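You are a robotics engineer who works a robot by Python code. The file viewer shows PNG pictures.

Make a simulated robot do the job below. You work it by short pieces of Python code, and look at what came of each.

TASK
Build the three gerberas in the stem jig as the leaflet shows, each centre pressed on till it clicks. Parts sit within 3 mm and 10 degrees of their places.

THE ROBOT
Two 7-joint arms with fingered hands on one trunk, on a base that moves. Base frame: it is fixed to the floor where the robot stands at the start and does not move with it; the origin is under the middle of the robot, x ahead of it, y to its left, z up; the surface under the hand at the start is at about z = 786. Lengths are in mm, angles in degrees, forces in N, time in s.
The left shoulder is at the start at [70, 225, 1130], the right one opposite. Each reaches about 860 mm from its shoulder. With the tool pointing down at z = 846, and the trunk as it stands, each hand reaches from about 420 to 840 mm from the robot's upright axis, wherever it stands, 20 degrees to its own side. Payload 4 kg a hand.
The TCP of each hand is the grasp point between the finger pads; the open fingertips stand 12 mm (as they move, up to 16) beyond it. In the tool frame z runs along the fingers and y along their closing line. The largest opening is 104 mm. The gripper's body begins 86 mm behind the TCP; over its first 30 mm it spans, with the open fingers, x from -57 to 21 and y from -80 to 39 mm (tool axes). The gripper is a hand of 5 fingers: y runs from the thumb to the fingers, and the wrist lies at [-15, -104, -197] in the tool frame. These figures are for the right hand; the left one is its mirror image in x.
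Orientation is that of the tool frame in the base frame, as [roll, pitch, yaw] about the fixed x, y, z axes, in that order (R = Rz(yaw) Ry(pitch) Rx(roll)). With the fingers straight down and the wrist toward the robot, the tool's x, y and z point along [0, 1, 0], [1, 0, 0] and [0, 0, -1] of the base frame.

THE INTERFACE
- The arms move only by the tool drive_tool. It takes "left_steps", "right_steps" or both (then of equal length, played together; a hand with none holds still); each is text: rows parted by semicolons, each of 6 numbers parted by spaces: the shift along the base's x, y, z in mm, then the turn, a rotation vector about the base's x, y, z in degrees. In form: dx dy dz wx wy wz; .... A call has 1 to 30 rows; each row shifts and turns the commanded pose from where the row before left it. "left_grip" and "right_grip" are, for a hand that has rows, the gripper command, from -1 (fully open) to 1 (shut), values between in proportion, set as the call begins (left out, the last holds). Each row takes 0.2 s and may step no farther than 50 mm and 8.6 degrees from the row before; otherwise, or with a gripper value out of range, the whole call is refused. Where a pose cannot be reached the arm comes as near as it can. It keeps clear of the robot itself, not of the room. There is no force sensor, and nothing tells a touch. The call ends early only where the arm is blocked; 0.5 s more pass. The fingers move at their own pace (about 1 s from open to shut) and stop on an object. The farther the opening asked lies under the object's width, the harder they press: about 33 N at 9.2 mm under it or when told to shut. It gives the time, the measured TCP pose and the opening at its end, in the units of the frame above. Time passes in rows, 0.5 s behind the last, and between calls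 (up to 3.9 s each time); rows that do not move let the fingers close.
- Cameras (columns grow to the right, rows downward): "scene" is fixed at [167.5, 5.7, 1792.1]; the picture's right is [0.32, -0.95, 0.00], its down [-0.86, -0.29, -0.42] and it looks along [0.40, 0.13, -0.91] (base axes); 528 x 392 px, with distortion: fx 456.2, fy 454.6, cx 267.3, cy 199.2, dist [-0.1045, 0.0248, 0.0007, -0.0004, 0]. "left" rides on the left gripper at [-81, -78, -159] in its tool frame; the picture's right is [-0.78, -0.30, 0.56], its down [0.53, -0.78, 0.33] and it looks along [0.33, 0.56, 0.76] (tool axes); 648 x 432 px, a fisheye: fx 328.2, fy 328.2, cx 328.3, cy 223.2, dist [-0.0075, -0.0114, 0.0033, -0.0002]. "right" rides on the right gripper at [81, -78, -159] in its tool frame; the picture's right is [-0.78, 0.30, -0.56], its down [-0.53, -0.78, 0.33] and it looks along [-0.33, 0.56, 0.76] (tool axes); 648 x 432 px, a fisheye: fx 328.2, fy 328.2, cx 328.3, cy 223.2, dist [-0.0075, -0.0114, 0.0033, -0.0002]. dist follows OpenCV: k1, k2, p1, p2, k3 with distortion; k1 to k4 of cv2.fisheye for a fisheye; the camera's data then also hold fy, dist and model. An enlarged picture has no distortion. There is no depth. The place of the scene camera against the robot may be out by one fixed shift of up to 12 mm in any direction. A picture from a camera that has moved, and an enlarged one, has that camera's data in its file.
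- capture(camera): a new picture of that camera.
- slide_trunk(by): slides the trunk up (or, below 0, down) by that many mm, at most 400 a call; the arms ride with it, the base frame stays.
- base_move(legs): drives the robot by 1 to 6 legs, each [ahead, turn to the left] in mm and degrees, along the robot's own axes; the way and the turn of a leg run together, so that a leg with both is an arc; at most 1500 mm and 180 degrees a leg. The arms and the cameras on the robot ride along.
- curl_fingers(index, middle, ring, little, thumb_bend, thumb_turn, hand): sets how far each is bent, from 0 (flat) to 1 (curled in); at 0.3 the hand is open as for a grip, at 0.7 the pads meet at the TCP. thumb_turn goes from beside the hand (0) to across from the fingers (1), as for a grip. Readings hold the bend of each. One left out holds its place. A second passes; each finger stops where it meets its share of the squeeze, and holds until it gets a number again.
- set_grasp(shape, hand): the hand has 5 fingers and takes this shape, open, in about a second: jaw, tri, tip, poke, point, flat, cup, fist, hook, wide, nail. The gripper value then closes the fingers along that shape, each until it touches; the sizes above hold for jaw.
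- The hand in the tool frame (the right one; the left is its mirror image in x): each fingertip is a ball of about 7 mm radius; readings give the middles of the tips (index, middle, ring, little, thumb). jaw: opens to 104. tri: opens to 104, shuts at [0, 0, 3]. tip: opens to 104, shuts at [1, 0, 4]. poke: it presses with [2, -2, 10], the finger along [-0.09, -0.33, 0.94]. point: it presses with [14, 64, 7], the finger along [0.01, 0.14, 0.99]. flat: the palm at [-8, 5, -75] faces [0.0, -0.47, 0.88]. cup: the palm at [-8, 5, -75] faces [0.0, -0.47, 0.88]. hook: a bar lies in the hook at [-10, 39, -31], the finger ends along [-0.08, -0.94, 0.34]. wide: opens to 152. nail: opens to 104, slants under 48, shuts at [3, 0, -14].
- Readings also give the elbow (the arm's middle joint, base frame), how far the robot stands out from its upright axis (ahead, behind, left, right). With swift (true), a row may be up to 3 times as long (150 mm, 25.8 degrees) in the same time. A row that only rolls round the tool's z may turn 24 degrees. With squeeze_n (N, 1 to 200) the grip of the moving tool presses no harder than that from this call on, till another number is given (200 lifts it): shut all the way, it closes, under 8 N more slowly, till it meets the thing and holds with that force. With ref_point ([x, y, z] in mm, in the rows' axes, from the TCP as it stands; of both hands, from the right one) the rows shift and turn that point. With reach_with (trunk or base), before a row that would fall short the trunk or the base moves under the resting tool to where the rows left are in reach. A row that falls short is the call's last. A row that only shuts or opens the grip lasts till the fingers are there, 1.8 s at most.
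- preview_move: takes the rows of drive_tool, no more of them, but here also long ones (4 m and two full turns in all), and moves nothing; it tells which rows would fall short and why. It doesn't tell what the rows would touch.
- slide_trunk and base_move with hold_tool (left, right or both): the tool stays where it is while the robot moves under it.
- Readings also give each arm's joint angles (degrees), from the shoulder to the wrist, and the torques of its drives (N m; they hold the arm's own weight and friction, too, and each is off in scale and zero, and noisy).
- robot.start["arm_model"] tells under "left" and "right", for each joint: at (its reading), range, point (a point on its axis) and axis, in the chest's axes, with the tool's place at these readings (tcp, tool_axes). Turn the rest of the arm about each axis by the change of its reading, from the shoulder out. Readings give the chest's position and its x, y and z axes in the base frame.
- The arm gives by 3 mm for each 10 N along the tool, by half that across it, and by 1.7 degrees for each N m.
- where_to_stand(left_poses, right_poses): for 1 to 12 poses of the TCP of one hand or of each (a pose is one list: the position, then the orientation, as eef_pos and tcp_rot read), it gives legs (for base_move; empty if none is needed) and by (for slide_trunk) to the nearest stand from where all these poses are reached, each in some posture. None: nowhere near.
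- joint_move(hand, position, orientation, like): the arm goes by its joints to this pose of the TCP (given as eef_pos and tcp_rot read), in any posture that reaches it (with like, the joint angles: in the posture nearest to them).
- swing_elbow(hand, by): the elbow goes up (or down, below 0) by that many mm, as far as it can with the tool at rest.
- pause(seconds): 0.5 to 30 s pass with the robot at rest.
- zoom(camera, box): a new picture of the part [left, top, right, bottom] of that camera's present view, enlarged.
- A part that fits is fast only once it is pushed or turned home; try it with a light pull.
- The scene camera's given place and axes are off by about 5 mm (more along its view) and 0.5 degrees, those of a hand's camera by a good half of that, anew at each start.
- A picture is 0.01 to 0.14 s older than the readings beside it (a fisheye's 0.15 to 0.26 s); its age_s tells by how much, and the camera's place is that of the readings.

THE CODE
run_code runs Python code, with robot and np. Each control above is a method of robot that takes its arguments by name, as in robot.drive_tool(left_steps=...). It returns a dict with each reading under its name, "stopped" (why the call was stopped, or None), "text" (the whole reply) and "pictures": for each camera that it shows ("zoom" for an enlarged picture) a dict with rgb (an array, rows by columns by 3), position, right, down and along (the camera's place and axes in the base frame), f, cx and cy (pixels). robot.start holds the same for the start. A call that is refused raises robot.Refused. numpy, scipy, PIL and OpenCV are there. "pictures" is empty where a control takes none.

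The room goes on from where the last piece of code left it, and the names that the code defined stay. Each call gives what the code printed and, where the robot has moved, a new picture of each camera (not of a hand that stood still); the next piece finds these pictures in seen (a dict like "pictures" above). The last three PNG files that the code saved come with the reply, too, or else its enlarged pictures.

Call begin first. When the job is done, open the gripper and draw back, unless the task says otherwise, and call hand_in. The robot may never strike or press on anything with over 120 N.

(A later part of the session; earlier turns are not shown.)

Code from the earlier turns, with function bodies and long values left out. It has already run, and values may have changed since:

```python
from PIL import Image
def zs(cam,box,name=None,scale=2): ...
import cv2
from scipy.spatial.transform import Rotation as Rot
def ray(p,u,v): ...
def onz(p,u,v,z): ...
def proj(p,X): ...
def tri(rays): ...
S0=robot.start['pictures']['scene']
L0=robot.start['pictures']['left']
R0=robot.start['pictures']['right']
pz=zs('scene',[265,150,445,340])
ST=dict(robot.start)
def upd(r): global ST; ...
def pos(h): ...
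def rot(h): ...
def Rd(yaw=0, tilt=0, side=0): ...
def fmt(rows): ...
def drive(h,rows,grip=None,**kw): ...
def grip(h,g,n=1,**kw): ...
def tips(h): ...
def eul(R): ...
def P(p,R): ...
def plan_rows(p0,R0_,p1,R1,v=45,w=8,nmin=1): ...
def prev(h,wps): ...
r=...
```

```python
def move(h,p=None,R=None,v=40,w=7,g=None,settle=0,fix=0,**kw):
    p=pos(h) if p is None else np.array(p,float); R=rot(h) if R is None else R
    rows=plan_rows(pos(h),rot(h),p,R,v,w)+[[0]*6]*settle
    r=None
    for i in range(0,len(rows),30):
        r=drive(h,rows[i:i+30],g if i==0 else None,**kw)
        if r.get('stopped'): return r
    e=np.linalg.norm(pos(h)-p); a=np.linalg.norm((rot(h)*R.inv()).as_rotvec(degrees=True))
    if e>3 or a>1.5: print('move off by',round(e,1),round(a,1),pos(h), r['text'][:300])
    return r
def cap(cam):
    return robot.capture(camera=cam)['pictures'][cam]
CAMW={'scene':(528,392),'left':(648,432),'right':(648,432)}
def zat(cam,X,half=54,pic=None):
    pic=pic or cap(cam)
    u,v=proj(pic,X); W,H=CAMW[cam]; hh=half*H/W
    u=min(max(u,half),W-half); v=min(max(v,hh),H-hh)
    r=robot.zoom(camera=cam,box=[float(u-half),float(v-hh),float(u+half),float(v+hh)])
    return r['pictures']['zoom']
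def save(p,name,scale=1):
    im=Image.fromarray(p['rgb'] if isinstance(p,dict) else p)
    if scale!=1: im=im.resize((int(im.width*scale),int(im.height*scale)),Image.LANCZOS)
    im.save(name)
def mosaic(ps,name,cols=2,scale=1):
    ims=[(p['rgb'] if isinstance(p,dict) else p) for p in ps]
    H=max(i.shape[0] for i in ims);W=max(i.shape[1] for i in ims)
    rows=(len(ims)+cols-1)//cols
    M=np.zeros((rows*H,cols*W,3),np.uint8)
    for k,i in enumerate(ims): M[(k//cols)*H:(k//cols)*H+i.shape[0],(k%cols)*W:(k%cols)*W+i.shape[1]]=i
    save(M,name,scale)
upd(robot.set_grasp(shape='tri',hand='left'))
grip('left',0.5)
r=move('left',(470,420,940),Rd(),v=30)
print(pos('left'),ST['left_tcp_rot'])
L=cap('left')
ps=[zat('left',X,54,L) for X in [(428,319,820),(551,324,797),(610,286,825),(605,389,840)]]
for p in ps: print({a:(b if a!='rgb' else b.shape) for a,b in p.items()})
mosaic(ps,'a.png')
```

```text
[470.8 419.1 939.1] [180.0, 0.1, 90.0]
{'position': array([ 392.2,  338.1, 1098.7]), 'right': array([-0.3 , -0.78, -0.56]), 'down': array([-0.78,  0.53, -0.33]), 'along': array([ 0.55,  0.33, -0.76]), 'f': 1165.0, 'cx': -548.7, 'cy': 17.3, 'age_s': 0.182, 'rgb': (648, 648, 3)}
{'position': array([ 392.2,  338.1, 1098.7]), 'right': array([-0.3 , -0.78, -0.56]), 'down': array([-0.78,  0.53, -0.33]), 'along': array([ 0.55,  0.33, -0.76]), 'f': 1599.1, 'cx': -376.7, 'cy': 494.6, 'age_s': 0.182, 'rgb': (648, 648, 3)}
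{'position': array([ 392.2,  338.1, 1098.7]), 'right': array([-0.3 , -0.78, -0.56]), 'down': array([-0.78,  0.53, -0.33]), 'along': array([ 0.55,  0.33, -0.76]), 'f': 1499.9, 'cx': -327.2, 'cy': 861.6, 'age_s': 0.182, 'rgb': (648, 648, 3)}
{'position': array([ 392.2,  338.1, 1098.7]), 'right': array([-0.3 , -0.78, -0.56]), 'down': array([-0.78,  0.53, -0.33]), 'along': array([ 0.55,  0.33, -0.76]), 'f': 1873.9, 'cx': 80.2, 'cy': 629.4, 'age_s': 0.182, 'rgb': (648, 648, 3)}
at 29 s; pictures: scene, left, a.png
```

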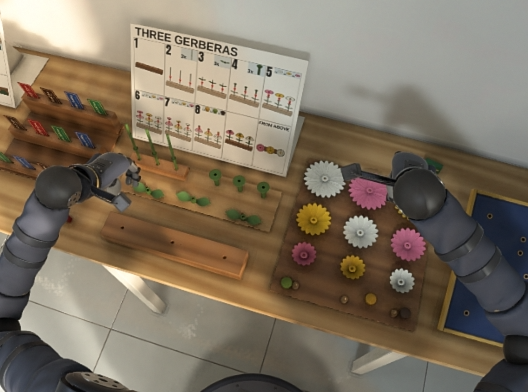

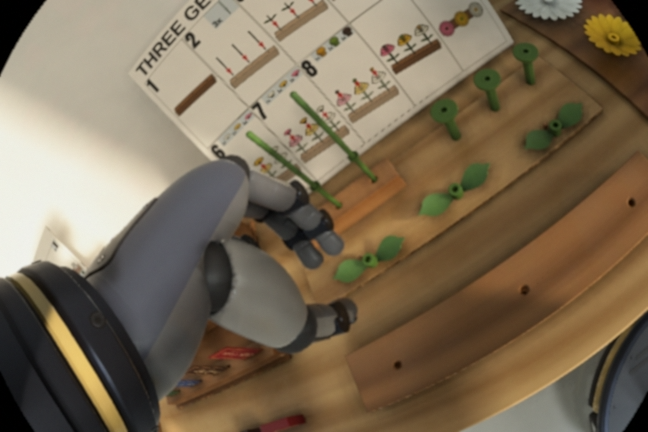

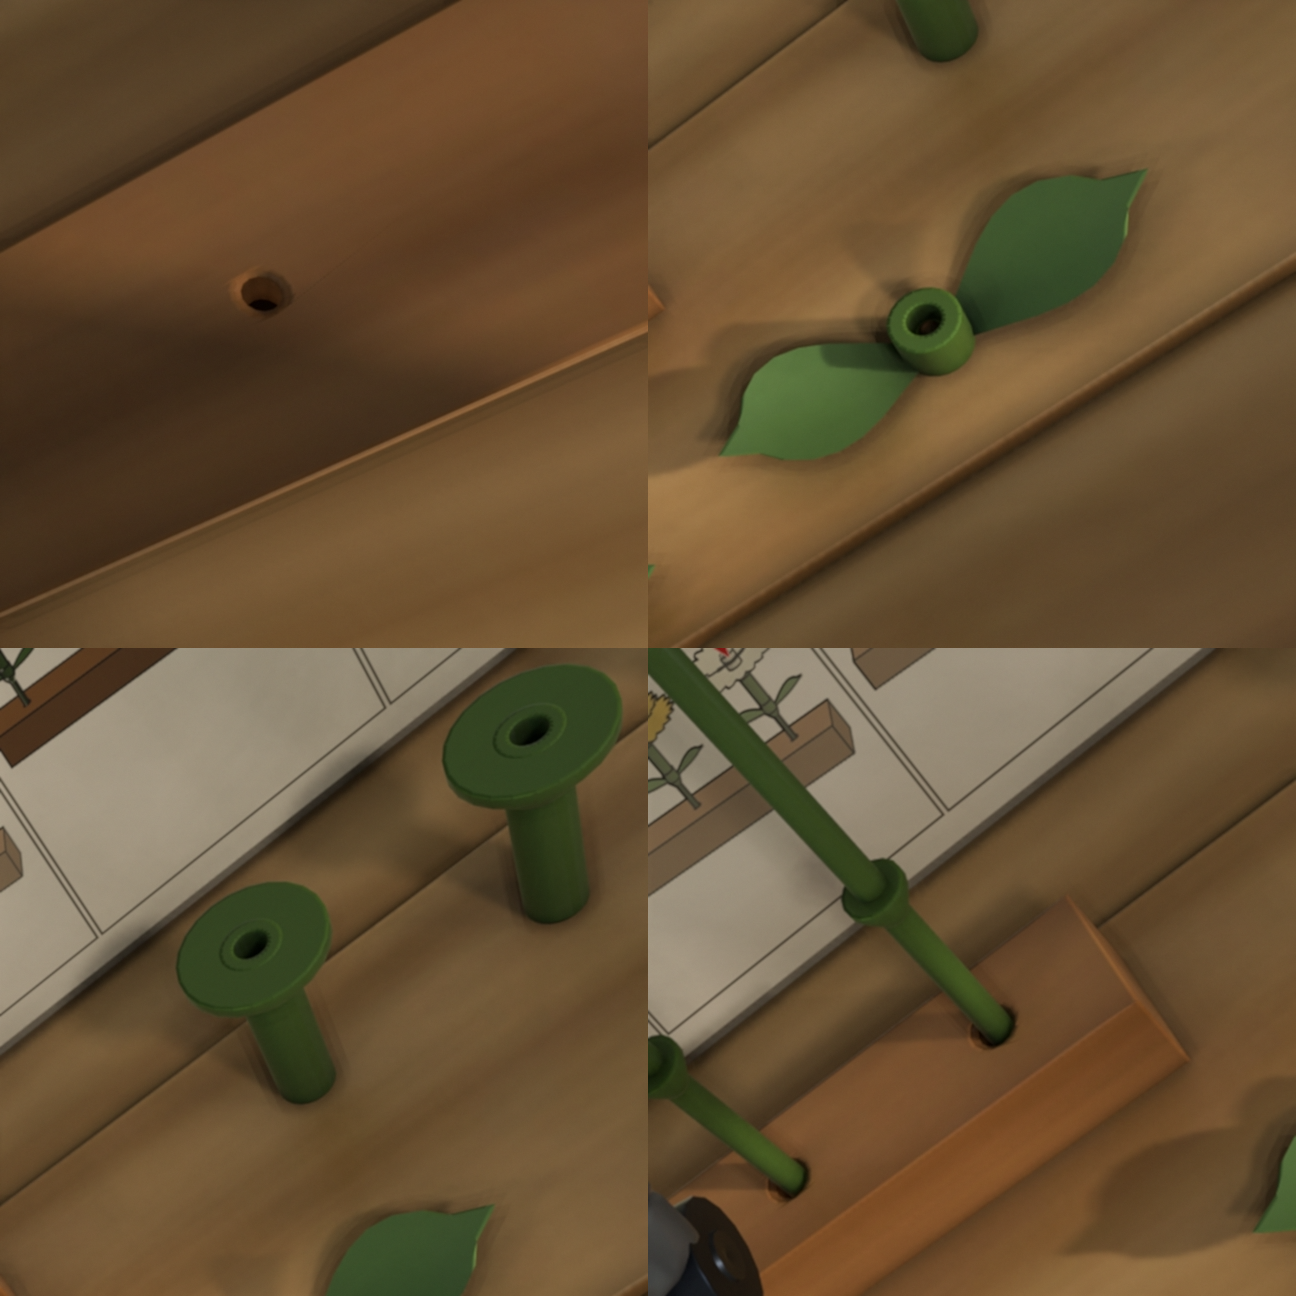

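```python
TL,e=tri([ray(S0,131,24),ray(L0,186,116),ray(L,129,72)]);print(TL,e)
BR,e=tri([ray(S0,288,177),ray(L0,513,98),ray(L,513,36),ray(R0,100,161)]);print(BR,e)
BL,e=tri([ray(S0,137,146),ray(L0,311,244)]);print(BL,e)
def vcam(p,X,fov=60,size=(480,480),up=(0,0,1)):
    # virtual pinhole camera at the same place, looking at X, world z up; fov in mm at X
    o=np.array(p['position'],float);a=np.array(X,float)-o;D=np.linalg.norm(a);a/=D
    r=np.cross(a,up);r/=np.linalg.norm(r);d=np.cross(a,r)
    f=size[0]*D/fov
    q=dict(position=o,right=r,down=d,along=a,f=f,cx=(size[0]-1)/2,cy=(size[1]-1)/2)
    uu,vv=np.meshgrid(np.arange(size[0]),np.arange(size[1]))
    pts=o+a+((uu.ravel()-q['cx'])/f)[:,None]*r+((vv.ravel()-q['cy'])/f)[:,None]*d
    m=proj(p,pts).reshape(size[1],size[0],2).astype(np.float32)
    q['rgb']=cv2.remap(p['rgb'],m[...,0],m[...,1],cv2.INTER_CUBIC)
    return q
views=[]
def ortho(p,O,ex,ey,W,H,s):
    uu,vv=np.meshgrid(np.arange(W),np.arange(H))
    pts=O+(uu.ravel()*s)[:,None]*ex+(vv.ravel()*s)[:,None]*ey
    m=proj(p,pts).reshape(H,W,2).astype(np.float32)
    return cv2.remap(p['rgb'],m[...,0],m[...,1],cv2.INTER_CUBIC)
ex=(BR-BL);Wl=np.linalg.norm(ex);ex/=Wl
ey=BL-TL;ey-=ex*(ey@ex);Hl=np.linalg.norm(ey);ey/=Hl
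print(Wl,Hl,ex,ey)
ps=robot.zoom(camera='scene',box=[125,20,315,180])['pictures']['zoom']
save(ortho(ps,TL,ex,ey,int(Wl*2),int(Hl*2),0.5),'a.png')
print(repr(ps['right']),[float(x) for x in ps['right']])
```

```text
[ 808.99  546.85 1051.91] [np.float64(1.3609093570784998), np.float64(1.7391430092327673), np.float64(0.587749988178883)]
[684.88 130.97 794.3 ] [np.float64(6.976822466715083), np.float64(4.406060007290882), np.float64(6.4953665963584335), np.float64(1.7230073489940891)]
[592.88 478.45 902.11] [np.float64(12.090201580268756), np.float64(12.090201580268626)]
375.2743213709995 266.411833490541 [ 0.25 -0.93 -0.29] [-0.86 -0.07 -0.5 ]
array([ 0.32, -0.95,  0.  ]) [0.3196, -0.9475, 0.0]
at 29 s; pictures: a.png
```

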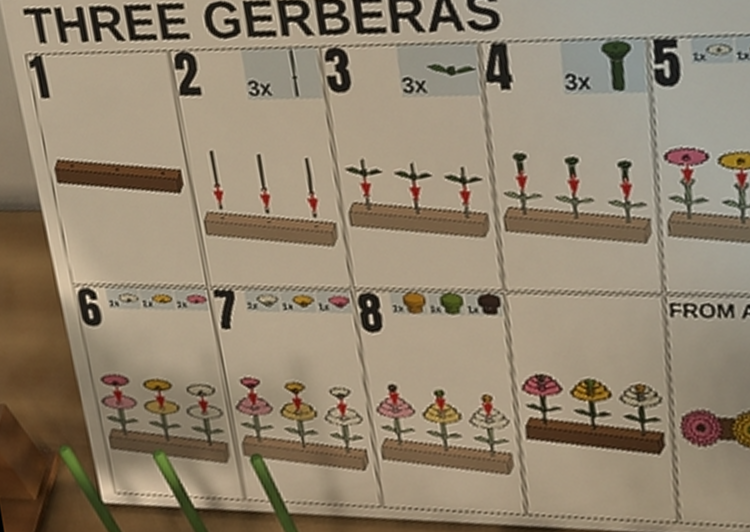

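```python
BL=np.array([686,547,790.]);BR=np.array([686,131,790.])
ex=(BR-BL);Wl=np.linalg.norm(ex);ex/=Wl
ey=BL-TL;ey-=ex*(ey@ex);Hl=np.linalg.norm(ey);ey/=Hl
def leaf_zooms(h):
    base=cap(h);out=[]
    for a,b in [(0.25,0.5),(0.75,0.5)]:
        X=TL+ex*Wl*a+ey*Hl*b
        c=np.array([TL+ex*Wl*(a+i*0.22)+ey*Hl*(b+j*0.42) for i in(-1,1) for j in(-1,1)])
        uv=proj(base,c);lo=np.maximum(uv.min(0),[0,0]);hi=np.minimum(uv.max(0),[648,432])
        if (hi-lo).min()<40: continue
        try: out.append(robot.zoom(camera=h,box=[float(lo[0]),float(lo[1]),float(hi[0]),float(hi[1])])['pictures']['zoom'])
        except robot.Refused as e: print('ref',e)
    return dict(hand=h,base=base,zooms=out,p=pos(h),R=rot(h))
move('left',(470,420,1030),v=30)
poses=[((520,450,1030),Rd(0,30)),((520,450,1030),Rd(-25,30)),((540,400,1040),Rd(20,40)),((540,480,1040),Rd(-30,10)),((560,440,1050),Rd(0,0)),((560,420,1060),Rd(30,15)),((520,430,1040),Rd(0,55)),((520,430,1040),Rd(0,35,25)),((520,430,1050),Rd(0,35,-25)),((560,500,1060),Rd(-45,30,0)),((560,400,1060),Rd(10,20,-20)),((500,400,1030),Rd(-10,20,15))]
for p_,R_ in poses:
    t=prev('left',[(p_,R_)])['text']
    if not t.startswith('every row'): print('skip',p_,t[:200]);continue
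    move('left',p_,R_,settle=1)
    views.append(leaf_zooms('left'))
print(len(views))
mosaic([ortho(z,TL,ex,ey,int(Wl),int(Hl),1) for v in views[:6] for z in v['zooms']],'a.png',cols=4,scale=0.7)
```

```text
move off by 3.2 0.4 [ 540.2  403.  1041.1] t: 35.3
left_eef_pos: [540.2, 403.0, 1041.1]
left_tcp_rot: [140.1, -0.2, 110.3]
left_opening: 25.9
left_shape: tri
left_bend: [0.6, 0.61, 0.95, 0.96, 0.61, 1.0]
left_fingertips: [[-7.3, 20.1, 4.1], [9.5, 19.9, 3.7], [24.3, -6.5, -54.8], [36.6, -8.0, -61.8], [0.0, -20.6, 3.2]]
left_joint angles: [16.
12
at 53 s; pictures: scene, left, a.png
```

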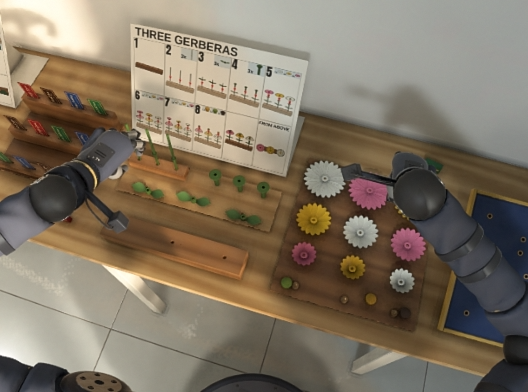

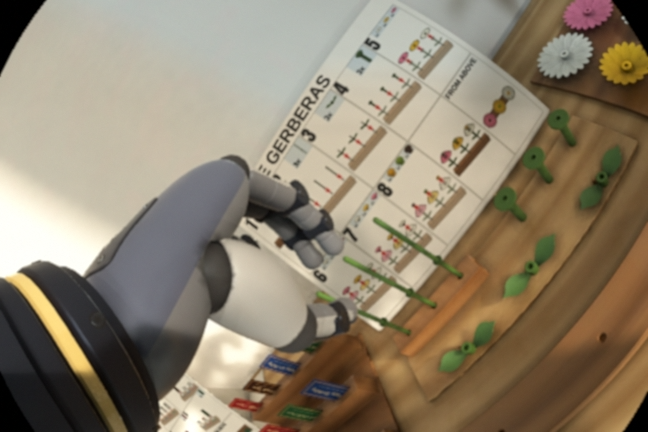

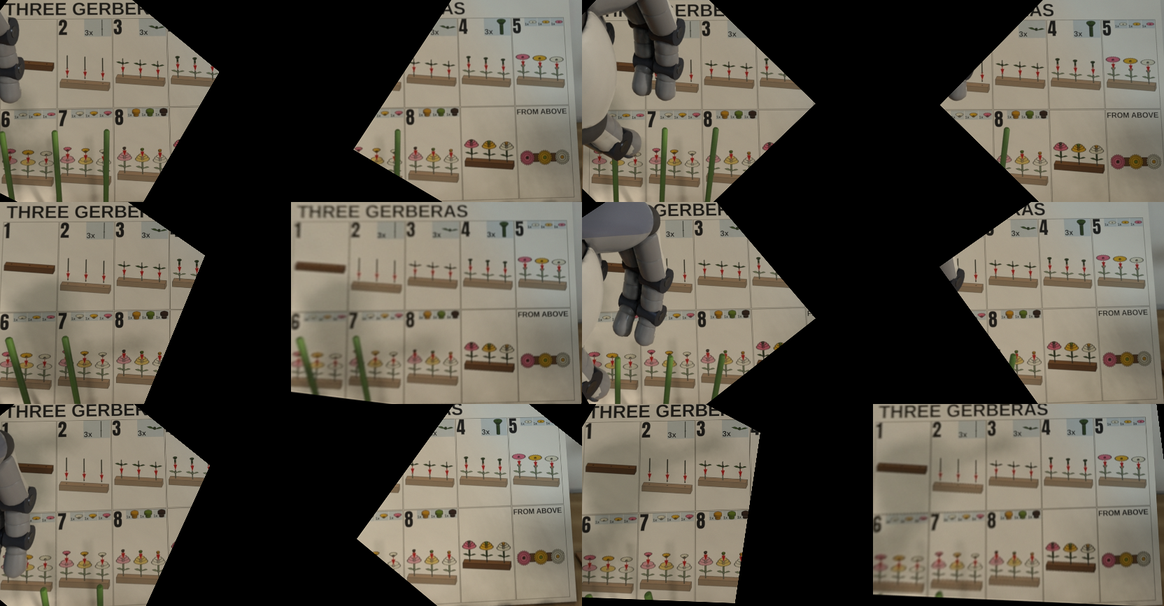

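```python
move('left',(470,560,1100),Rd(0,10),settle=1)
upd(robot.set_grasp(shape='tri',hand='right'));grip('right',0.5)
move('right',(560,50,1060),Rd(20,20),settle=1)
poses=[((540,150,1040),Rd(30,30)),((540,200,1040),Rd(50,30)),((540,150,1040),Rd(10,40)),((560,200,1050),Rd(45,5)),((560,150,1060),Rd(10,15)),((540,170,1040),Rd(30,55)),((540,170,1040),Rd(30,35,25)),((540,170,1050),Rd(30,35,-25)),((560,220,1060),Rd(70,30,0)),((560,120,1060),Rd(20,20,20)),((520,100,1030),Rd(35,20,-15)),((580,100,1030),Rd(60,20,0))]
for p_,R_ in poses:
    t=prev('right',[(p_,R_)])['text']
    if not t.startswith('every row'): print('skip',p_,t[:200]);continue
    move('right',p_,R_,settle=1)
    views.append(leaf_zooms('right'))
print(len(views))
```

```text
24
at 81 s; pictures: scene, right, left, 170_zoom.png, 174_zoom.png, 175_zoom.png
```

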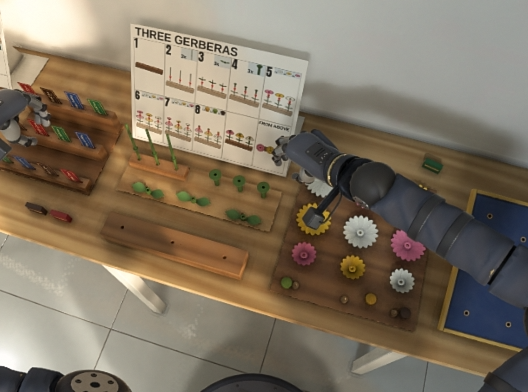

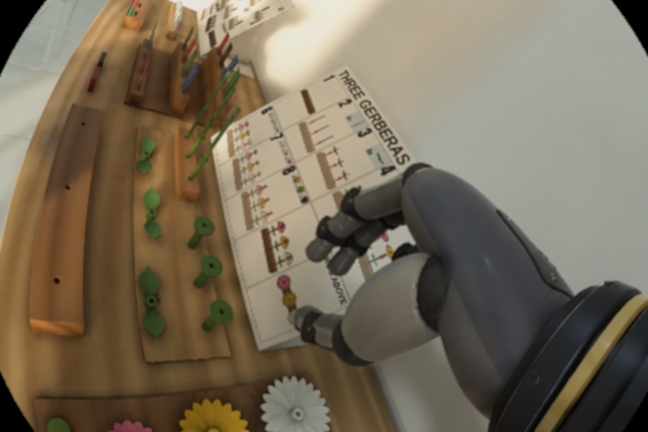

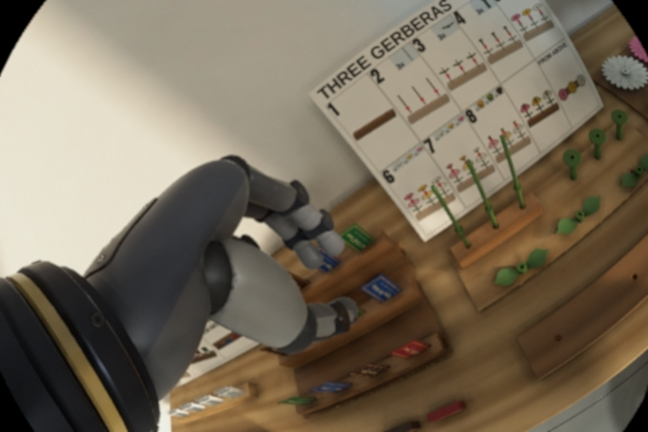

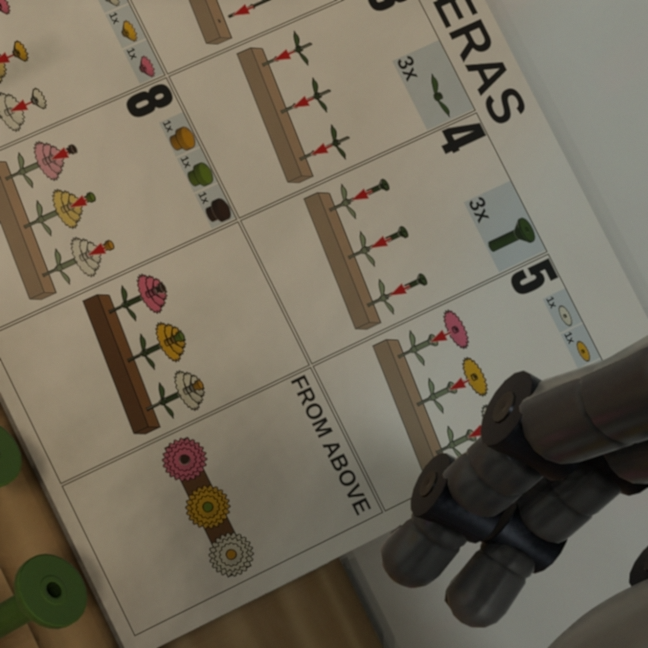

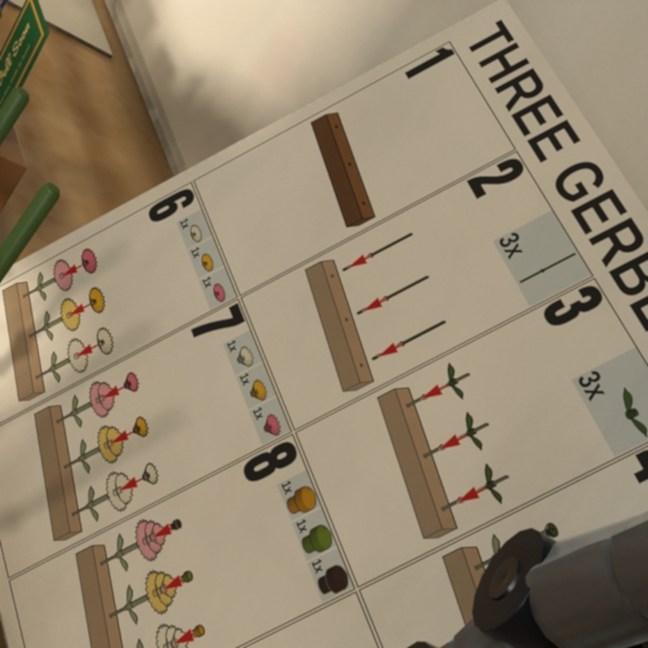

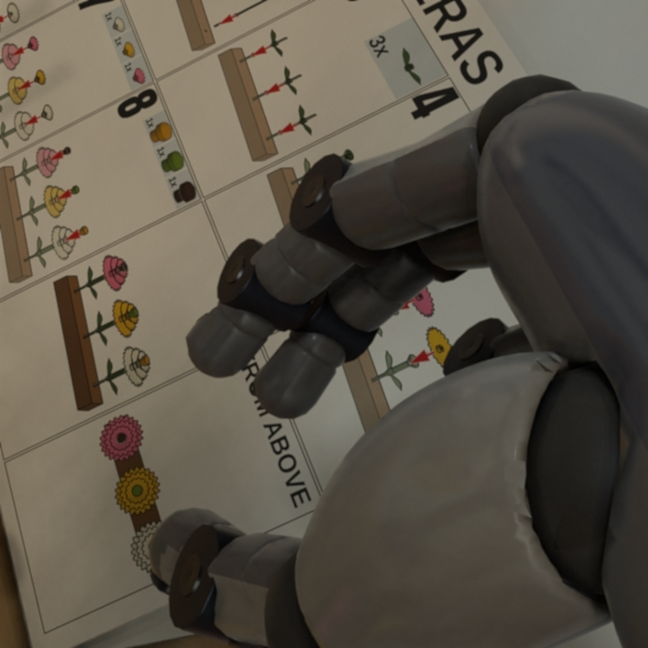

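```python
from scipy.optimize import least_squares
from scipy.sparse import lil_matrix
sc=2.0; OW,OH=int((Wl+20)*sc),int((Hl+20)*sc); O0=TL-10*ex-10*ey
szs=[robot.zoom(camera='scene',box=b)['pictures']['zoom'] for b in ([125,20,315,180],[128,25,228,100],[215,45,315,120],[128,85,228,160],[205,105,305,180])]
def gray(a): return cv2.cvtColor(a,cv2.COLOR_RGB2GRAY)
def norm(g):
    g=g.astype(np.float32);m=cv2.GaussianBlur(g,(0,0),12)
    return np.clip(128+150*(cv2.GaussianBlur(g,(0,0),1.0)-m)/(m+5),0,255).astype(np.uint8)
# reference: one sharp hand view, filled from the scene
refs=[ortho(z,O0,ex,ey,OW,OH,1/sc) for z in szs]
ref=refs[0].copy()
for r_ in refs[1:]:
    m=cv2.erode((r_.sum(2)>0).astype(np.uint8),np.ones((9,9)))>0; ref[m]=r_[m]
refn=norm(gray(ref))
mask=np.zeros((OH,OW),np.uint8);mask[40:OH-70,40:OW-50]=1
F=cv2.goodFeaturesToTrack(refn,140,0.03,22,mask=mask,blockSize=11)[:,0,:].astype(int)
sift=cv2.SIFT_create(2000);kr,dr=sift.detectAndCompute(refn,None)
def match_view(z):
    o=ortho(z,O0,ex,ey,OW,OH,1/sc);on=norm(gray(o))
    valid=cv2.erode((o.sum(2)>0).astype(np.uint8),np.ones((15,15)))
    k,d=sift.detectAndCompute(on,valid)
    if d is None or len(k)<10: return []
    ms=cv2.BFMatcher().knnMatch(dr,d,k=2)
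    good=[a for a,b in ms if a.distance<0.85*b.distance and np.hypot(*(np.array(kr[a.queryIdx].pt)-k[a.trainIdx].pt))<45]
    if len(good)<12: return []
    H,inl=cv2.findHomography(np.float32([kr[a.queryIdx].pt for a in good]),np.float32([k[a.trainIdx].pt for a in good]),cv2.RANSAC,2.0)
    if H is None or inl.sum()<10: return []
    w=cv2.warpPerspective(on,H,(OW,OH),flags=cv2.INTER_CUBIC|cv2.WARP_INVERSE_MAP)
    out=[];hw=14;s=5
    for i,(x,y) in enumerate(F):
        T=refn[y-hw:y+hw+1,x-hw:x+hw+1];A=w[y-hw-s:y+hw+s+1,x-hw-s:x+hw+s+1]
        c=cv2.matchTemplate(A,T,cv2.TM_CCOEFF_NORMED);_,mx,_,(a,b)=cv2.minMaxLoc(c)
        if mx<0.88 or a in(0,2*s) or b in(0,2*s): continue
        da=0.5*(c[b,a-1]-c[b,a+1])/(c[b,a-1]-2*mx+c[b,a+1]);db=0.5*(c[b-1,a]-c[b+1,a])/(c[b-1,a]-2*mx+c[b+1,a])
        q=H@np.array([x+a-s+da,y+b-s+db,1]);q=q[:2]/q[2]
        X=O0+q[0]/sc*ex+q[1]/sc*ey
        dd=X-z['position'];dd/=np.linalg.norm(dd)
        out.append((i,dd))
    return out
allv=views+[dict(hand='scene',base=S0,zooms=szs[1:])]
obs=[]
for vi,v in enumerate(allv):
    n=0
    for z in v['zooms']:
        for i,dd in match_view(z): obs.append((vi,i,dd));n+=1
    print(n,end=' ')
save(ref,'a.png',0.6)
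```

```text
144 120 175 114 139 185 147 151 122 122 116 133 138 104 161 116 155 158 130 149 97 149 150 133 161
at 81 s; pictures: a.png
```

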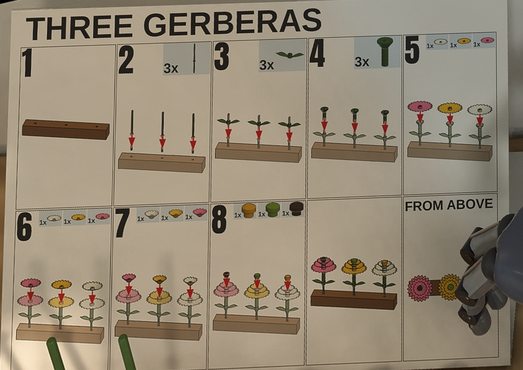

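```python
def camR(p):
    M=np.stack([p['right'],p['down'],p['along']],1).astype(float)
    U,_,Vt=np.linalg.svd(M);return U@Vt
NV=len(allv);NP=len(F)
Rg=np.array([camR(v['base']) for v in allv]);og=np.array([v['base']['position'] for v in allv],float)
tcp=np.array([v.get('p',v['base']['position']) for v in allv],float)
hid=np.array([{'left':0,'right':1,'scene':2}[v['hand']] for v in allv])
ov=np.array([o[0] for o in obs]);op=np.array([o[1] for o in obs]);od=np.einsum('nji,nj->ni',Rg[ov],np.array([o[2] for o in obs]))
X0=O0+F[:,:1]/sc*ex+F[:,1:]/sc*ey
def unpack(x): return x[:18].reshape(3,6),x[18:18+6*NV].reshape(NV,6),x[18+6*NV:].reshape(NP,3)
sp,sr=0.5,0.15
def cams(he,nv):
    R=Rg@Rot.from_rotvec(he[hid,3:],degrees=True).as_matrix();o=og+np.einsum('nij,nj->ni',Rg,he[hid,:3])
    N=Rot.from_rotvec(nv[:,3:],degrees=True).as_matrix()
    return N@R,tcp+np.einsum('nij,nj->ni',N,o-tcp)+nv[:,:3]
def res(x):
    he,nv,dX=unpack(x);R,o=cams(he,nv)
    d=np.einsum('nji,nj->ni',R[ov],(X0+dX)[op]-o[ov]);d/=np.linalg.norm(d,axis=1)[:,None]
    e=(d-od)/4e-4
    n=np.linalg.norm(e,axis=1);e=e*(np.sqrt(2*np.log1p(n**2/2)+1e-12)/np.maximum(n,1e-6))[:,None]
    w=np.tile([1/sp]*3+[1/sr]*3,(NV,1));w[hid==2]=100
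    return np.concatenate([e.ravel(),(nv*w).ravel(),(he/np.array([[4]*3+[.5]*3]*2+[[10]*3+[1]*3])).ravel(),(dX/30).ravel()])
def solve(x0,it=15):
    x=x0.copy();n=len(x)
    Sp=lil_matrix((len(res(x)),n),dtype=int)
    for k in range(len(ov)):
        for c in list(range(hid[ov[k]]*6,hid[ov[k]]*6+6))+list(range(18+6*ov[k],24+6*ov[k]))+list(range(18+6*NV+3*op[k],21+6*NV+3*op[k])): Sp[3*k:3*k+3,c]=1
    b=3*len(ov)
    for j in range(6*NV): Sp[b+j,18+j]=1
    for j in range(18): Sp[b+6*NV+j,j]=1
    for j in range(3*NP): Sp[b+6*NV+18+j,18+6*NV+j]=1
    return Sp
from scipy.optimize._numdiff import approx_derivative, group_columns
x=np.zeros(18+6*NV+3*NP);Sp=solve(x).tocsr();gr=group_columns(Sp)
def res_plain(x,wt):
    he,nv,dX=unpack(x);R,o=cams(he,nv)
    d=np.einsum('nji,nj->ni',R[ov],(X0+dX)[op]-o[ov]);d/=np.linalg.norm(d,axis=1)[:,None]
    e=(d-od)/4e-4*wt[:,None]
    w=np.tile([1/sp]*3+[1/sr]*3,(NV,1));w[hid==2]=100
    return np.concatenate([e.ravel(),(nv*w).ravel(),(he/np.array([[4]*3+[.5]*3]*2+[[10]*3+[1]*3])).ravel(),(dX/30).ravel()])
wt=np.ones(len(ov))
for it in range(12):
    f=lambda x:res_plain(x,wt)
    J=approx_derivative(f,x,method='2-point',abs_step=1e-4,sparsity=(Sp,gr));r_=f(x)
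    Hs=(J.T@J).toarray();x=x-np.linalg.solve(Hs,J.T@r_)
    e=np.linalg.norm(res_plain(x,np.ones(len(ov)))[:3*len(ov)].reshape(-1,3),axis=1)
    if it>1: wt=1/np.sqrt(1+(e/1.5)**2)
print(np.median(e)*0.4,'mrad')
he,nv,dX=unpack(x);print(he);print(np.sqrt(np.diag(np.linalg.inv(Hs))[:18]).reshape(3,6));print(nv);print(nv[:-1].std(0))
```

```text
0.08805148769973337 mrad
[[ 2.23  4.67  0.97  0.19 -0.   -0.13]
 [ 1.05 -1.06  3.02 -0.11 -0.02  0.1 ]
 [-0.56  8.6  -4.55  0.5   0.04  0.08]]
[[0.44 0.43 0.47 0.08 0.08 0.07]
 [0.48 0.47 0.53 0.08 0.08 0.08]
 [1.58 1.69 1.6  0.1  0.09 0.07]]
[[ 0.38 -0.41 -0.85 -0.07  0.14 -0.14]
 [-0.03  1.18  0.67  0.24 -0.01  1.68]
 [ 0.25 -0.89 -0.28 -0.13  0.06 -0.02]
 [ 0.87 -0.24 -0.68  0.07  0.04 -0.18]
 [-1.34  0.08 -0.44 -0.24  0.   -0.93]
 [ 0.12 -0.59 -1.11  0.02 -0.04 -0.32]
 [-0.38 -0.25  0.68 -0.03  0.01 -0.21]
 [-0.05 -0.23  0.84 -0.46 -0.37 -0.04]
 [-0.22  0.87  0.56 -0.08  0.01 -0.14]
 [-0.31 -0.61 -0.64 -0.04 -0.03  0.  ]
 [ 1.36  0.07 -0.39  0.    0.07 -0.06]
 [-1.16  0.59  1.54  0.14 -0.17 -0.08]
 [ 0.61  0.9  -0.35 -0.32 -0.21 -0.25]
 [ 0.56 -0.08  0.28 -0.06 -0.14 -0.27]
 [ 0.24  0.44  0.51 -0.32 -0.02  1.09]
 [-0.39 -0.83 -0.16 -0.11 -0.22 -0.16]
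 [-1.02  1.77 -0.54 -0.35  0.44  1.44]
 [-0.76  0.49  0.7  -0.19 -0.18 -0.29]
 [ 0.55 -0.22 -0.09 -0.14 -0.31 -0.24]
 [-0.32 -1.05 -0.67  2.6   1.57 -0.31]
 [-0.77  0.53  1.72 -0.07 -0.3  -0.18]
 [-0.63 -1.08 -0.02 -0.14 -0.22 -0.3 ]
 [ 0.46  0.26  0.43 -0.27 -0.21 -0.16]
 [ 1.75 -0.79 -1.61 -0.13 -0.13 -0.23]
 [-0.   -0.    0.    0.   -0.   -0.  ]]
[0.75 0.73 0.79 0.56 0.37 0.57]
at 81 s; pictures: none, as the robot has not moved
```

```python
def pause(s=1.0): return upd(robot.pause(seconds=s))
views2=[]
for p_,R_ in poses[::-1]+poses[1::2]:
    move('right',p_,R_);pause(1.5)
    views2.append(leaf_zooms('right'))
move('right',(560,0,1060),Rd(20,20))
posesL=[((520,450,1030),Rd(0,30)),((520,450,1030),Rd(-25,30)),((540,400,1040),Rd(20,40)),((540,480,1040),Rd(-30,10)),((560,440,1050),Rd(0,0)),((560,420,1060),Rd(30,15)),((520,430,1040),Rd(0,55)),((520,430,1040),Rd(0,35,25)),((520,430,1050),Rd(0,35,-25)),((560,500,1060),Rd(-45,30,0)),((560,400,1060),Rd(10,20,-20)),((500,400,1030),Rd(-10,20,15))]
for p_,R_ in posesL[::-1]+posesL[1::2]:
    move('left',p_,R_);pause(1.5)
    views2.append(leaf_zooms('left'))
move('left',(470,480,1060),Rd(0,10));pause()
save(np.zeros((8,8,3),np.uint8),'a.png')
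```

```text
at 199 s; pictures: scene, right, left, a.png
```

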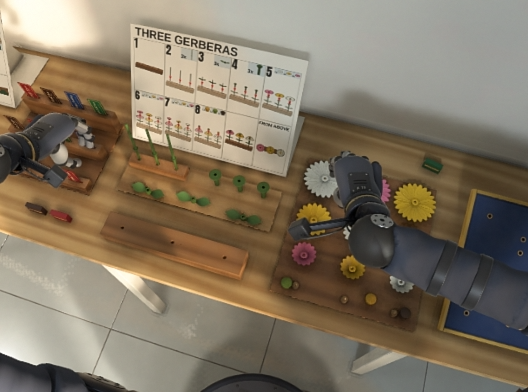

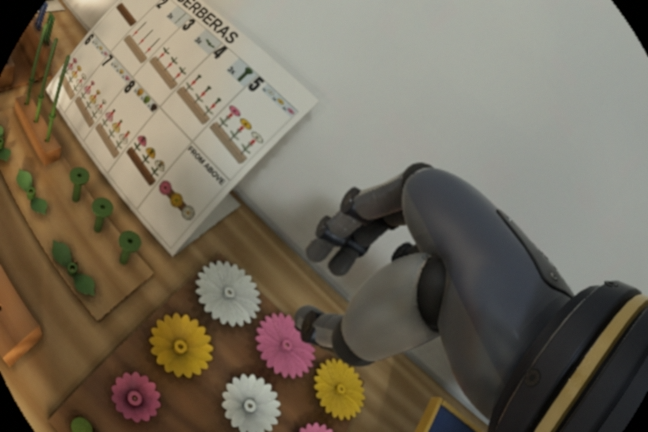

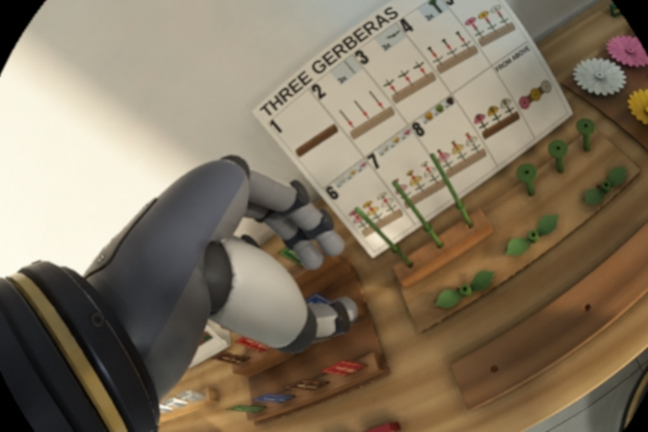

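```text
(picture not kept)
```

```python
allv=views2+[dict(hand='scene',base=S0,zooms=szs[1:])]
obs=[]
for vi,v in enumerate(allv):
    for z in v['zooms']:
        for i,dd in match_view(z): obs.append((vi,i,dd))
NV=len(allv)
Rg=np.array([camR(v['base']) for v in allv]);og=np.array([v['base']['position'] for v in allv],float)
tcp=np.array([v.get('p',v['base']['position']) for v in allv],float)
hid=np.array([{'left':0,'right':1,'scene':2}[v['hand']] for v in allv])
ov=np.array([o[0] for o in obs]);op=np.array([o[1] for o in obs]);od=np.einsum('nji,nj->ni',Rg[ov],np.array([o[2] for o in obs]))
x=np.zeros(18+6*NV+3*NP);Sp=solve(x).tocsr();gr=group_columns(Sp)
wt=np.ones(len(ov));sp,sr=0.3,0.05
for it in range(10):
    f=lambda x:res_plain(x,wt)
    J=approx_derivative(f,x,method='2-point',abs_step=1e-4,sparsity=(Sp,gr));r_=f(x)
    Hs=(J.T@J).toarray();x=x-np.linalg.solve(Hs,J.T@r_)
    e=np.linalg.norm(res_plain(x,np.ones(len(ov)))[:3*len(ov)].reshape(-1,3),axis=1)
    if it>1: wt=1/np.sqrt(1+(e/1.5)**2)
print(np.median(e)*0.4,'mrad')
he,nv,dX=unpack(x);print(he);print(np.sqrt(np.diag(np.linalg.inv(Hs))[:18]).reshape(3,6));print(nv);print(nv[:-1].std(0))
```

```text
0.08869977834292825 mrad
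[[ 3.04  4.15  2.08  0.02 -0.05 -0.11]
 [ 1.18 -0.66  5.38 -0.08  0.05  0.02]
 [ 2.95  6.8  -2.03  0.48 -0.15 -0.11]]
[[0.21 0.2  0.25 0.03 0.03 0.03]
 [0.23 0.22 0.28 0.03 0.03 0.03]
 [1.21 1.25 0.95 0.07 0.06 0.04]]
[[-0.04 -0.45  0.72 -0.    0.02 -0.01]
 [ 0.22 -0.32 -0.06 -0.03  0.02  0.04]
 [ 0.65 -0.23 -0.42 -0.03  0.   -0.04]
 [-0.24 -1.42  0.87  0.02 -0.06 -0.03]
 [-0.38 -1.73  1.01 -0.   -0.06 -0.08]
 [ 0.32  0.83 -0.25  0.01 -0.03  0.02]
 [ 0.04  0.13  0.18 -0.05 -0.02 -0.  ]
 [ 1.25  1.13 -0.33 -0.01 -0.05  0.01]
 [ 0.76  0.49 -0.49  0.04  0.04  0.04]
 [-0.66  0.01 -0.15 -0.03  0.05  0.  ]
 [ 0.31  0.32  0.34  0.04  0.01  0.  ]
 [-0.04 -0.02 -0.01 -0.08 -0.09  0.04]
 [ 0.61 -0.44  0.21 -0.   -0.02 -0.06]
 [-0.66 -0.54 -0.83  0.03  0.13 -0.05]
 [-0.79  0.45 -0.22  0.05  0.03  0.01]
 [-0.45 -0.09 -0.51  0.02  0.05 -0.06]
 [ 0.27  0.82  0.    0.07 -0.05  0.  ]
 [-0.36  0.52 -0.19 -0.01  0.05  0.05]
 [ 0.26 -0.01 -0.59  0.01  0.05  0.  ]
 [-0.05  0.13  0.25 -0.    0.03 -0.02]
 [-1.06  0.46 -0.31  0.01  0.08  0.05]
 [ 0.19 -0.27 -0.21 -0.05 -0.02  0.03]
 [-0.12  0.58  0.54  0.03 -0.05  0.03]
 [-0.22  0.01  0.15  0.02  0.01  0.01]
 [ 0.42 -0.21 -0.76  0.02  0.04  0.05]
 [-0.32 -0.82  0.01 -0.04  0.04 -0.11]
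 [-0.52  0.15 -0.86 -0.03  0.07 -0.01]
 [-0.05  0.75  0.65  0.01 -0.01  0.01]
 [-0.26 -0.41  0.09 -0.   -0.01 -0.03]
 [-0.9   0.15  0.15 -0.15 -0.    0.01]
 [ 0.37 -0.96  0.64  0.01 -0.09 -0.01]
 [ 0.75  0.4   0.58  0.05 -0.14  0.01]
 [-0.2   0.24 -0.22  0.   -0.01 -0.05]
 [ 0.14 -0.73  0.71 -0.02 -0.1  -0.06]
 [ 0.03  0.44 -0.07  0.05  0.04  0.03]
 [ 0.64  0.6  -0.55  0.03  0.04 -0.  ]
 [-0.   -0.   -0.    0.   -0.    0.  ]]
[0.5  0.62 0.48 0.04 0.06 0.04]
at 199 s; pictures: none, as the robot has not moved
```

```python
HE={'left':he[0].copy(),'right':he[1].copy(),'scene':he[2].copy()}
LEAFPTS=X0+dX
print(HE)
def fixp(p,cam):
    if p.get('fixed'): return p
    q=dict(p);R=camR(p);h=HE[cam]
    q['position']=np.array(p['position'],float)+R@h[:3];R=R@Rot.from_rotvec(h[3:],degrees=True).as_matrix()
    q['right'],q['down'],q['along']=R.T;q['fixed']=True;q['cam']=cam
    return q
def capf(cam): return fixp(cap(cam),cam)
def look(cam,X,fov=50,size=(480,480),base=None,up=(0,0,1)):
    base=base or capf(cam);X=np.array(X,float)
    o=base['position'];a=X-o;D=np.linalg.norm(a);a/=D
    r=np.cross(a,up);r/=np.linalg.norm(r);d=np.cross(a,r)
    hh=fov/2*size[1]/size[0]
    c=np.array([X+i*fov/2*r+j*hh*d for i in(-1,1) for j in(-1,1)])
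    uv=proj(base,c);W,H=CAMW[cam]
    lo=np.maximum(uv.min(0),[0,0]);hi=np.minimum(uv.max(0),[W,H])
    if (hi-lo).min()<8: print('not in view',cam,X);z=base
    else: z=fixp(robot.zoom(camera=cam,box=[float(lo[0]),float(lo[1]),float(hi[0]),float(hi[1])])['pictures']['zoom'],cam)
    q=vcam(z,X,fov,size,up);q['X']=X;q['cam']=cam
    return q
def circ(c,r,n=(0,0,1),N=72):
    n=np.array(n,float);n/=np.linalg.norm(n);a=np.cross(n,[0,1,0.01]);a/=np.linalg.norm(a);b=np.cross(n,a)
    t=np.linspace(0,2*np.pi,N,endpoint=False)
    return np.array(c,float)+r*(np.cos(t)[:,None]*a+np.sin(t)[:,None]*b)
def draw(p,curves=(),pts=(),gain=1.0,ticks=True,label=None):
    im=np.ascontiguousarray(np.clip(p['rgb'].astype(float)*gain,0,255).astype(np.uint8))
    for c in curves:
        for u,v in np.atleast_2d(proj(p,c)):
            if abs(u)<5000 and abs(v)<5000: cv2.circle(im,(int(u*16),int(v*16)),8,(255,0,255) if p.get('col') is None else p['col'],-1,cv2.LINE_AA,4)
    for X in pts:
        u,v=proj(p,X);cv2.drawMarker(im,(int(round(u)),int(round(v))),(0,255,255),cv2.MARKER_CROSS,11,1)
    if label: cv2.putText(im,label,(4,14),cv2.FONT_HERSHEY_SIMPLEX,0.45,(255,255,0),1,cv2.LINE_AA)
    return im
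HOLES0=[(428,444,818),(428,319,818),(428,194,818)]
hv=[]
for p_,R_ in [((470,420,940),Rd()),((440,480,930),Rd(-30,0))]:
    move('left',p_,R_);pause()
    b=capf('left');hv.append([look('left',X,40,(320,320),b) for X in HOLES0])
b=capf('scene');hv.append([look('scene',X,40,(320,320),b) for X in HOLES0])
mosaic([draw(p,gain=1.6) for r in hv for p in r],'a.png',3)
```

```text
{'left': array([ 3.04,  4.15,  2.08,  0.02, -0.05, -0.11]), 'right': array([ 1.18, -0.66,  5.38, -0.08,  0.05,  0.02]), 'scene': array([ 2.95,  6.8 , -2.03,  0.48, -0.15, -0.11])}
at 205 s; pictures: scene, left, a.png
```

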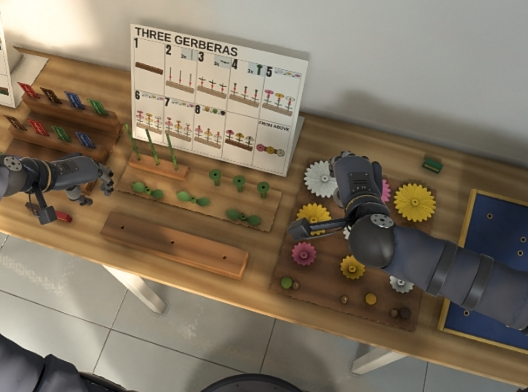

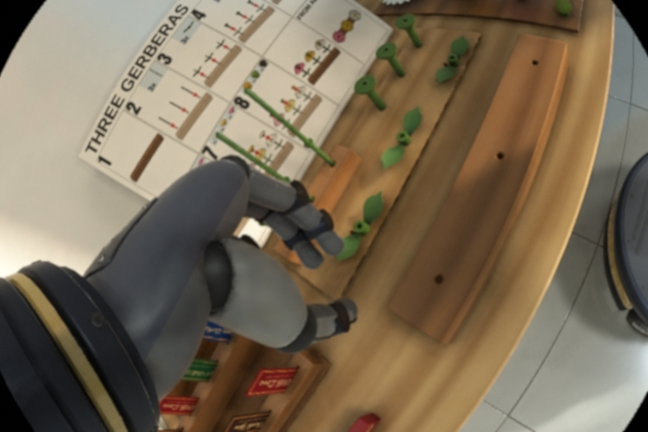

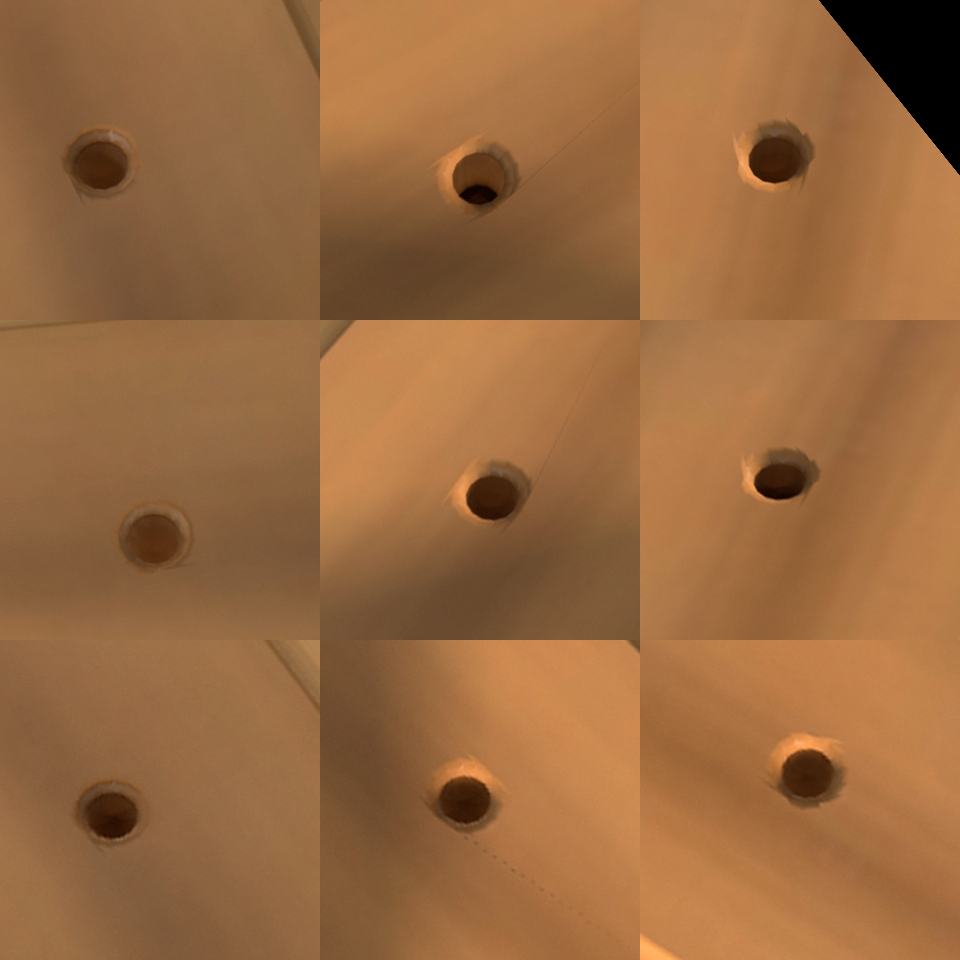

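```python
def mtri(ps,uvs,cols=None,size=None):
    # uvs in mosaic pixels (tile offset removed by modulo)
    rs=[]
    for p,uv in zip(ps,uvs):
        if uv is None: continue
        H,W=p['rgb'].shape[:2];rs.append(ray(p,uv[0]%W,uv[1]%H))
    X,e=tri(rs);return X,np.round(e,2)
uv=[[(100,165),(479,178),(775,159)],[(154,539),(492,497),(779,480)],[(111,815),(465,800),(807,773)]]
HOLES=[]
for j in range(3):
    X,e=mtri([hv[i][j] for i in range(3)],[uv[i][j] for i in range(3)]);HOLES.append(X);print(X,e)
move('right',(500,150,960),Rd(30,25))
move('left',(480,500,1000),Rd(-10,20));pause()
ST0=[(607,490,890),(607,440,890),(607,389,890)]
sv=[[look(c,X,50,(150,600),None) for X in ST0] for c in ['left','right','scene']]
mosaic([draw(p,gain=1.4) for r in sv for p in r],'a.png',9)
```

```text
[420.81 445.28 818.32] [0.39 0.69 0.8 ]
[425.96 320.07 817.87] [0.1  0.67 0.62]
[430.83 195.08 818.35] [0.2  0.57 0.46]
at 209 s; pictures: scene, right, left, a.png
```

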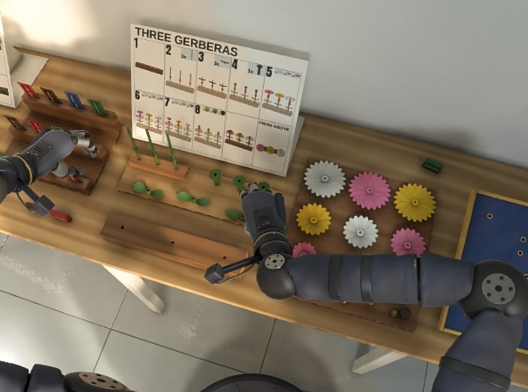

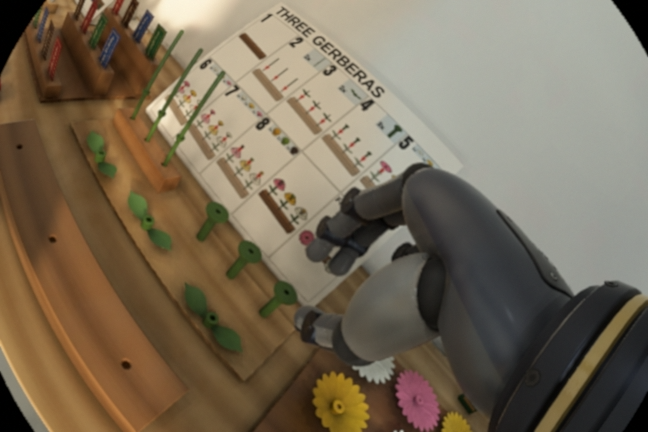

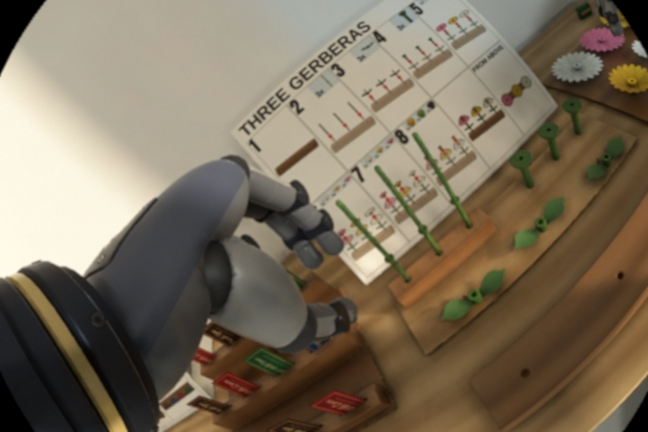

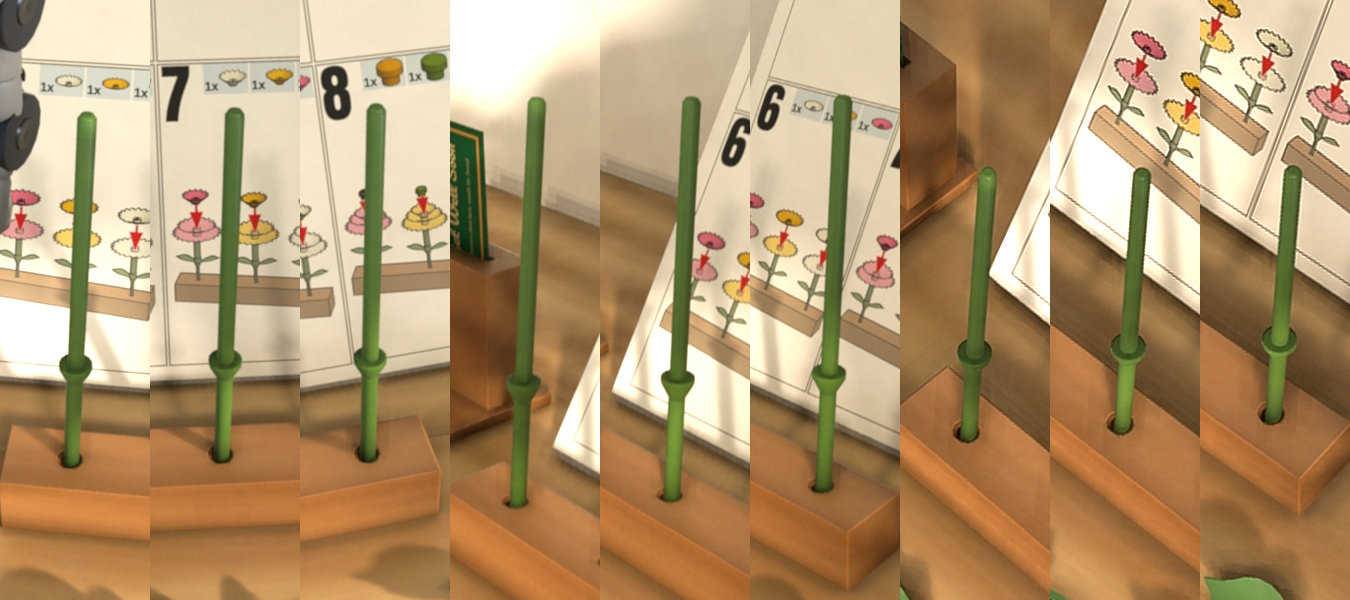

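```python
tops=[(87,119),(235,114),(376,110),(537,102),(691,102),(843,101),(988,176),(1142,176),(1293,174)]
cols_=[(76,365),(225,361),(370,357),(523,381),(678,379),(830,373),(974,351),(1128,346),(1279,340)]
feet=[(72,460),(223,456),(369,455),(518,503),(673,496),(825,486),(970,434),(1123,426),(1275,416)]
STEM=[]
for j in range(3):
    s=[]
    for a in (tops,cols_,feet):
        X,e=mtri([sv[i][j] for i in range(3)],[a[3*i+j] for i in range(3)]);s.append(X);print(j,X,e)
    STEM.append(s)
LF0=[(551,440,800),(551,324,800),(551,200,800)]
lv=[[look(c,X,110,(440,260),None) for X in LF0] for c in ['left','right','scene']]
mosaic([draw(p,gain=1.4) for r in lv for p in r],'a.png',3)
CA0=[(611,286,825),(613,226,825),(615,167,825)]
cv_=[[look(c,X,50,(220,300),None) for X in CA0] for c in ['left','right']]
mosaic([draw(p,gain=1.4) for r in cv_ for p in r],'b.png',6)
```

```text
0 [609.37 486.52 957.72] [0.16 0.1  0.24]
0 [606.51 489.73 860.36] [0.34 0.41 0.44]
0 [604.72 490.39 812.15] [0.22 0.27 0.44]
1 [611.26 436.69 957.8 ] [0.31 0.29 0.25]
1 [608.87 440.03 859.64] [0.29 0.37 0.35]
1 [606.57 440.44 812.11] [0.17 0.22 0.22]
2 [613.44 386.97 957.51] [0.34 0.15 0.25]
2 [610.59 389.76 860.11] [0.47 0.32 0.28]
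2 [608.77 390.53 811.94] [0.33 0.47 0.43]
at 209 s; pictures: a.png, b.png
```

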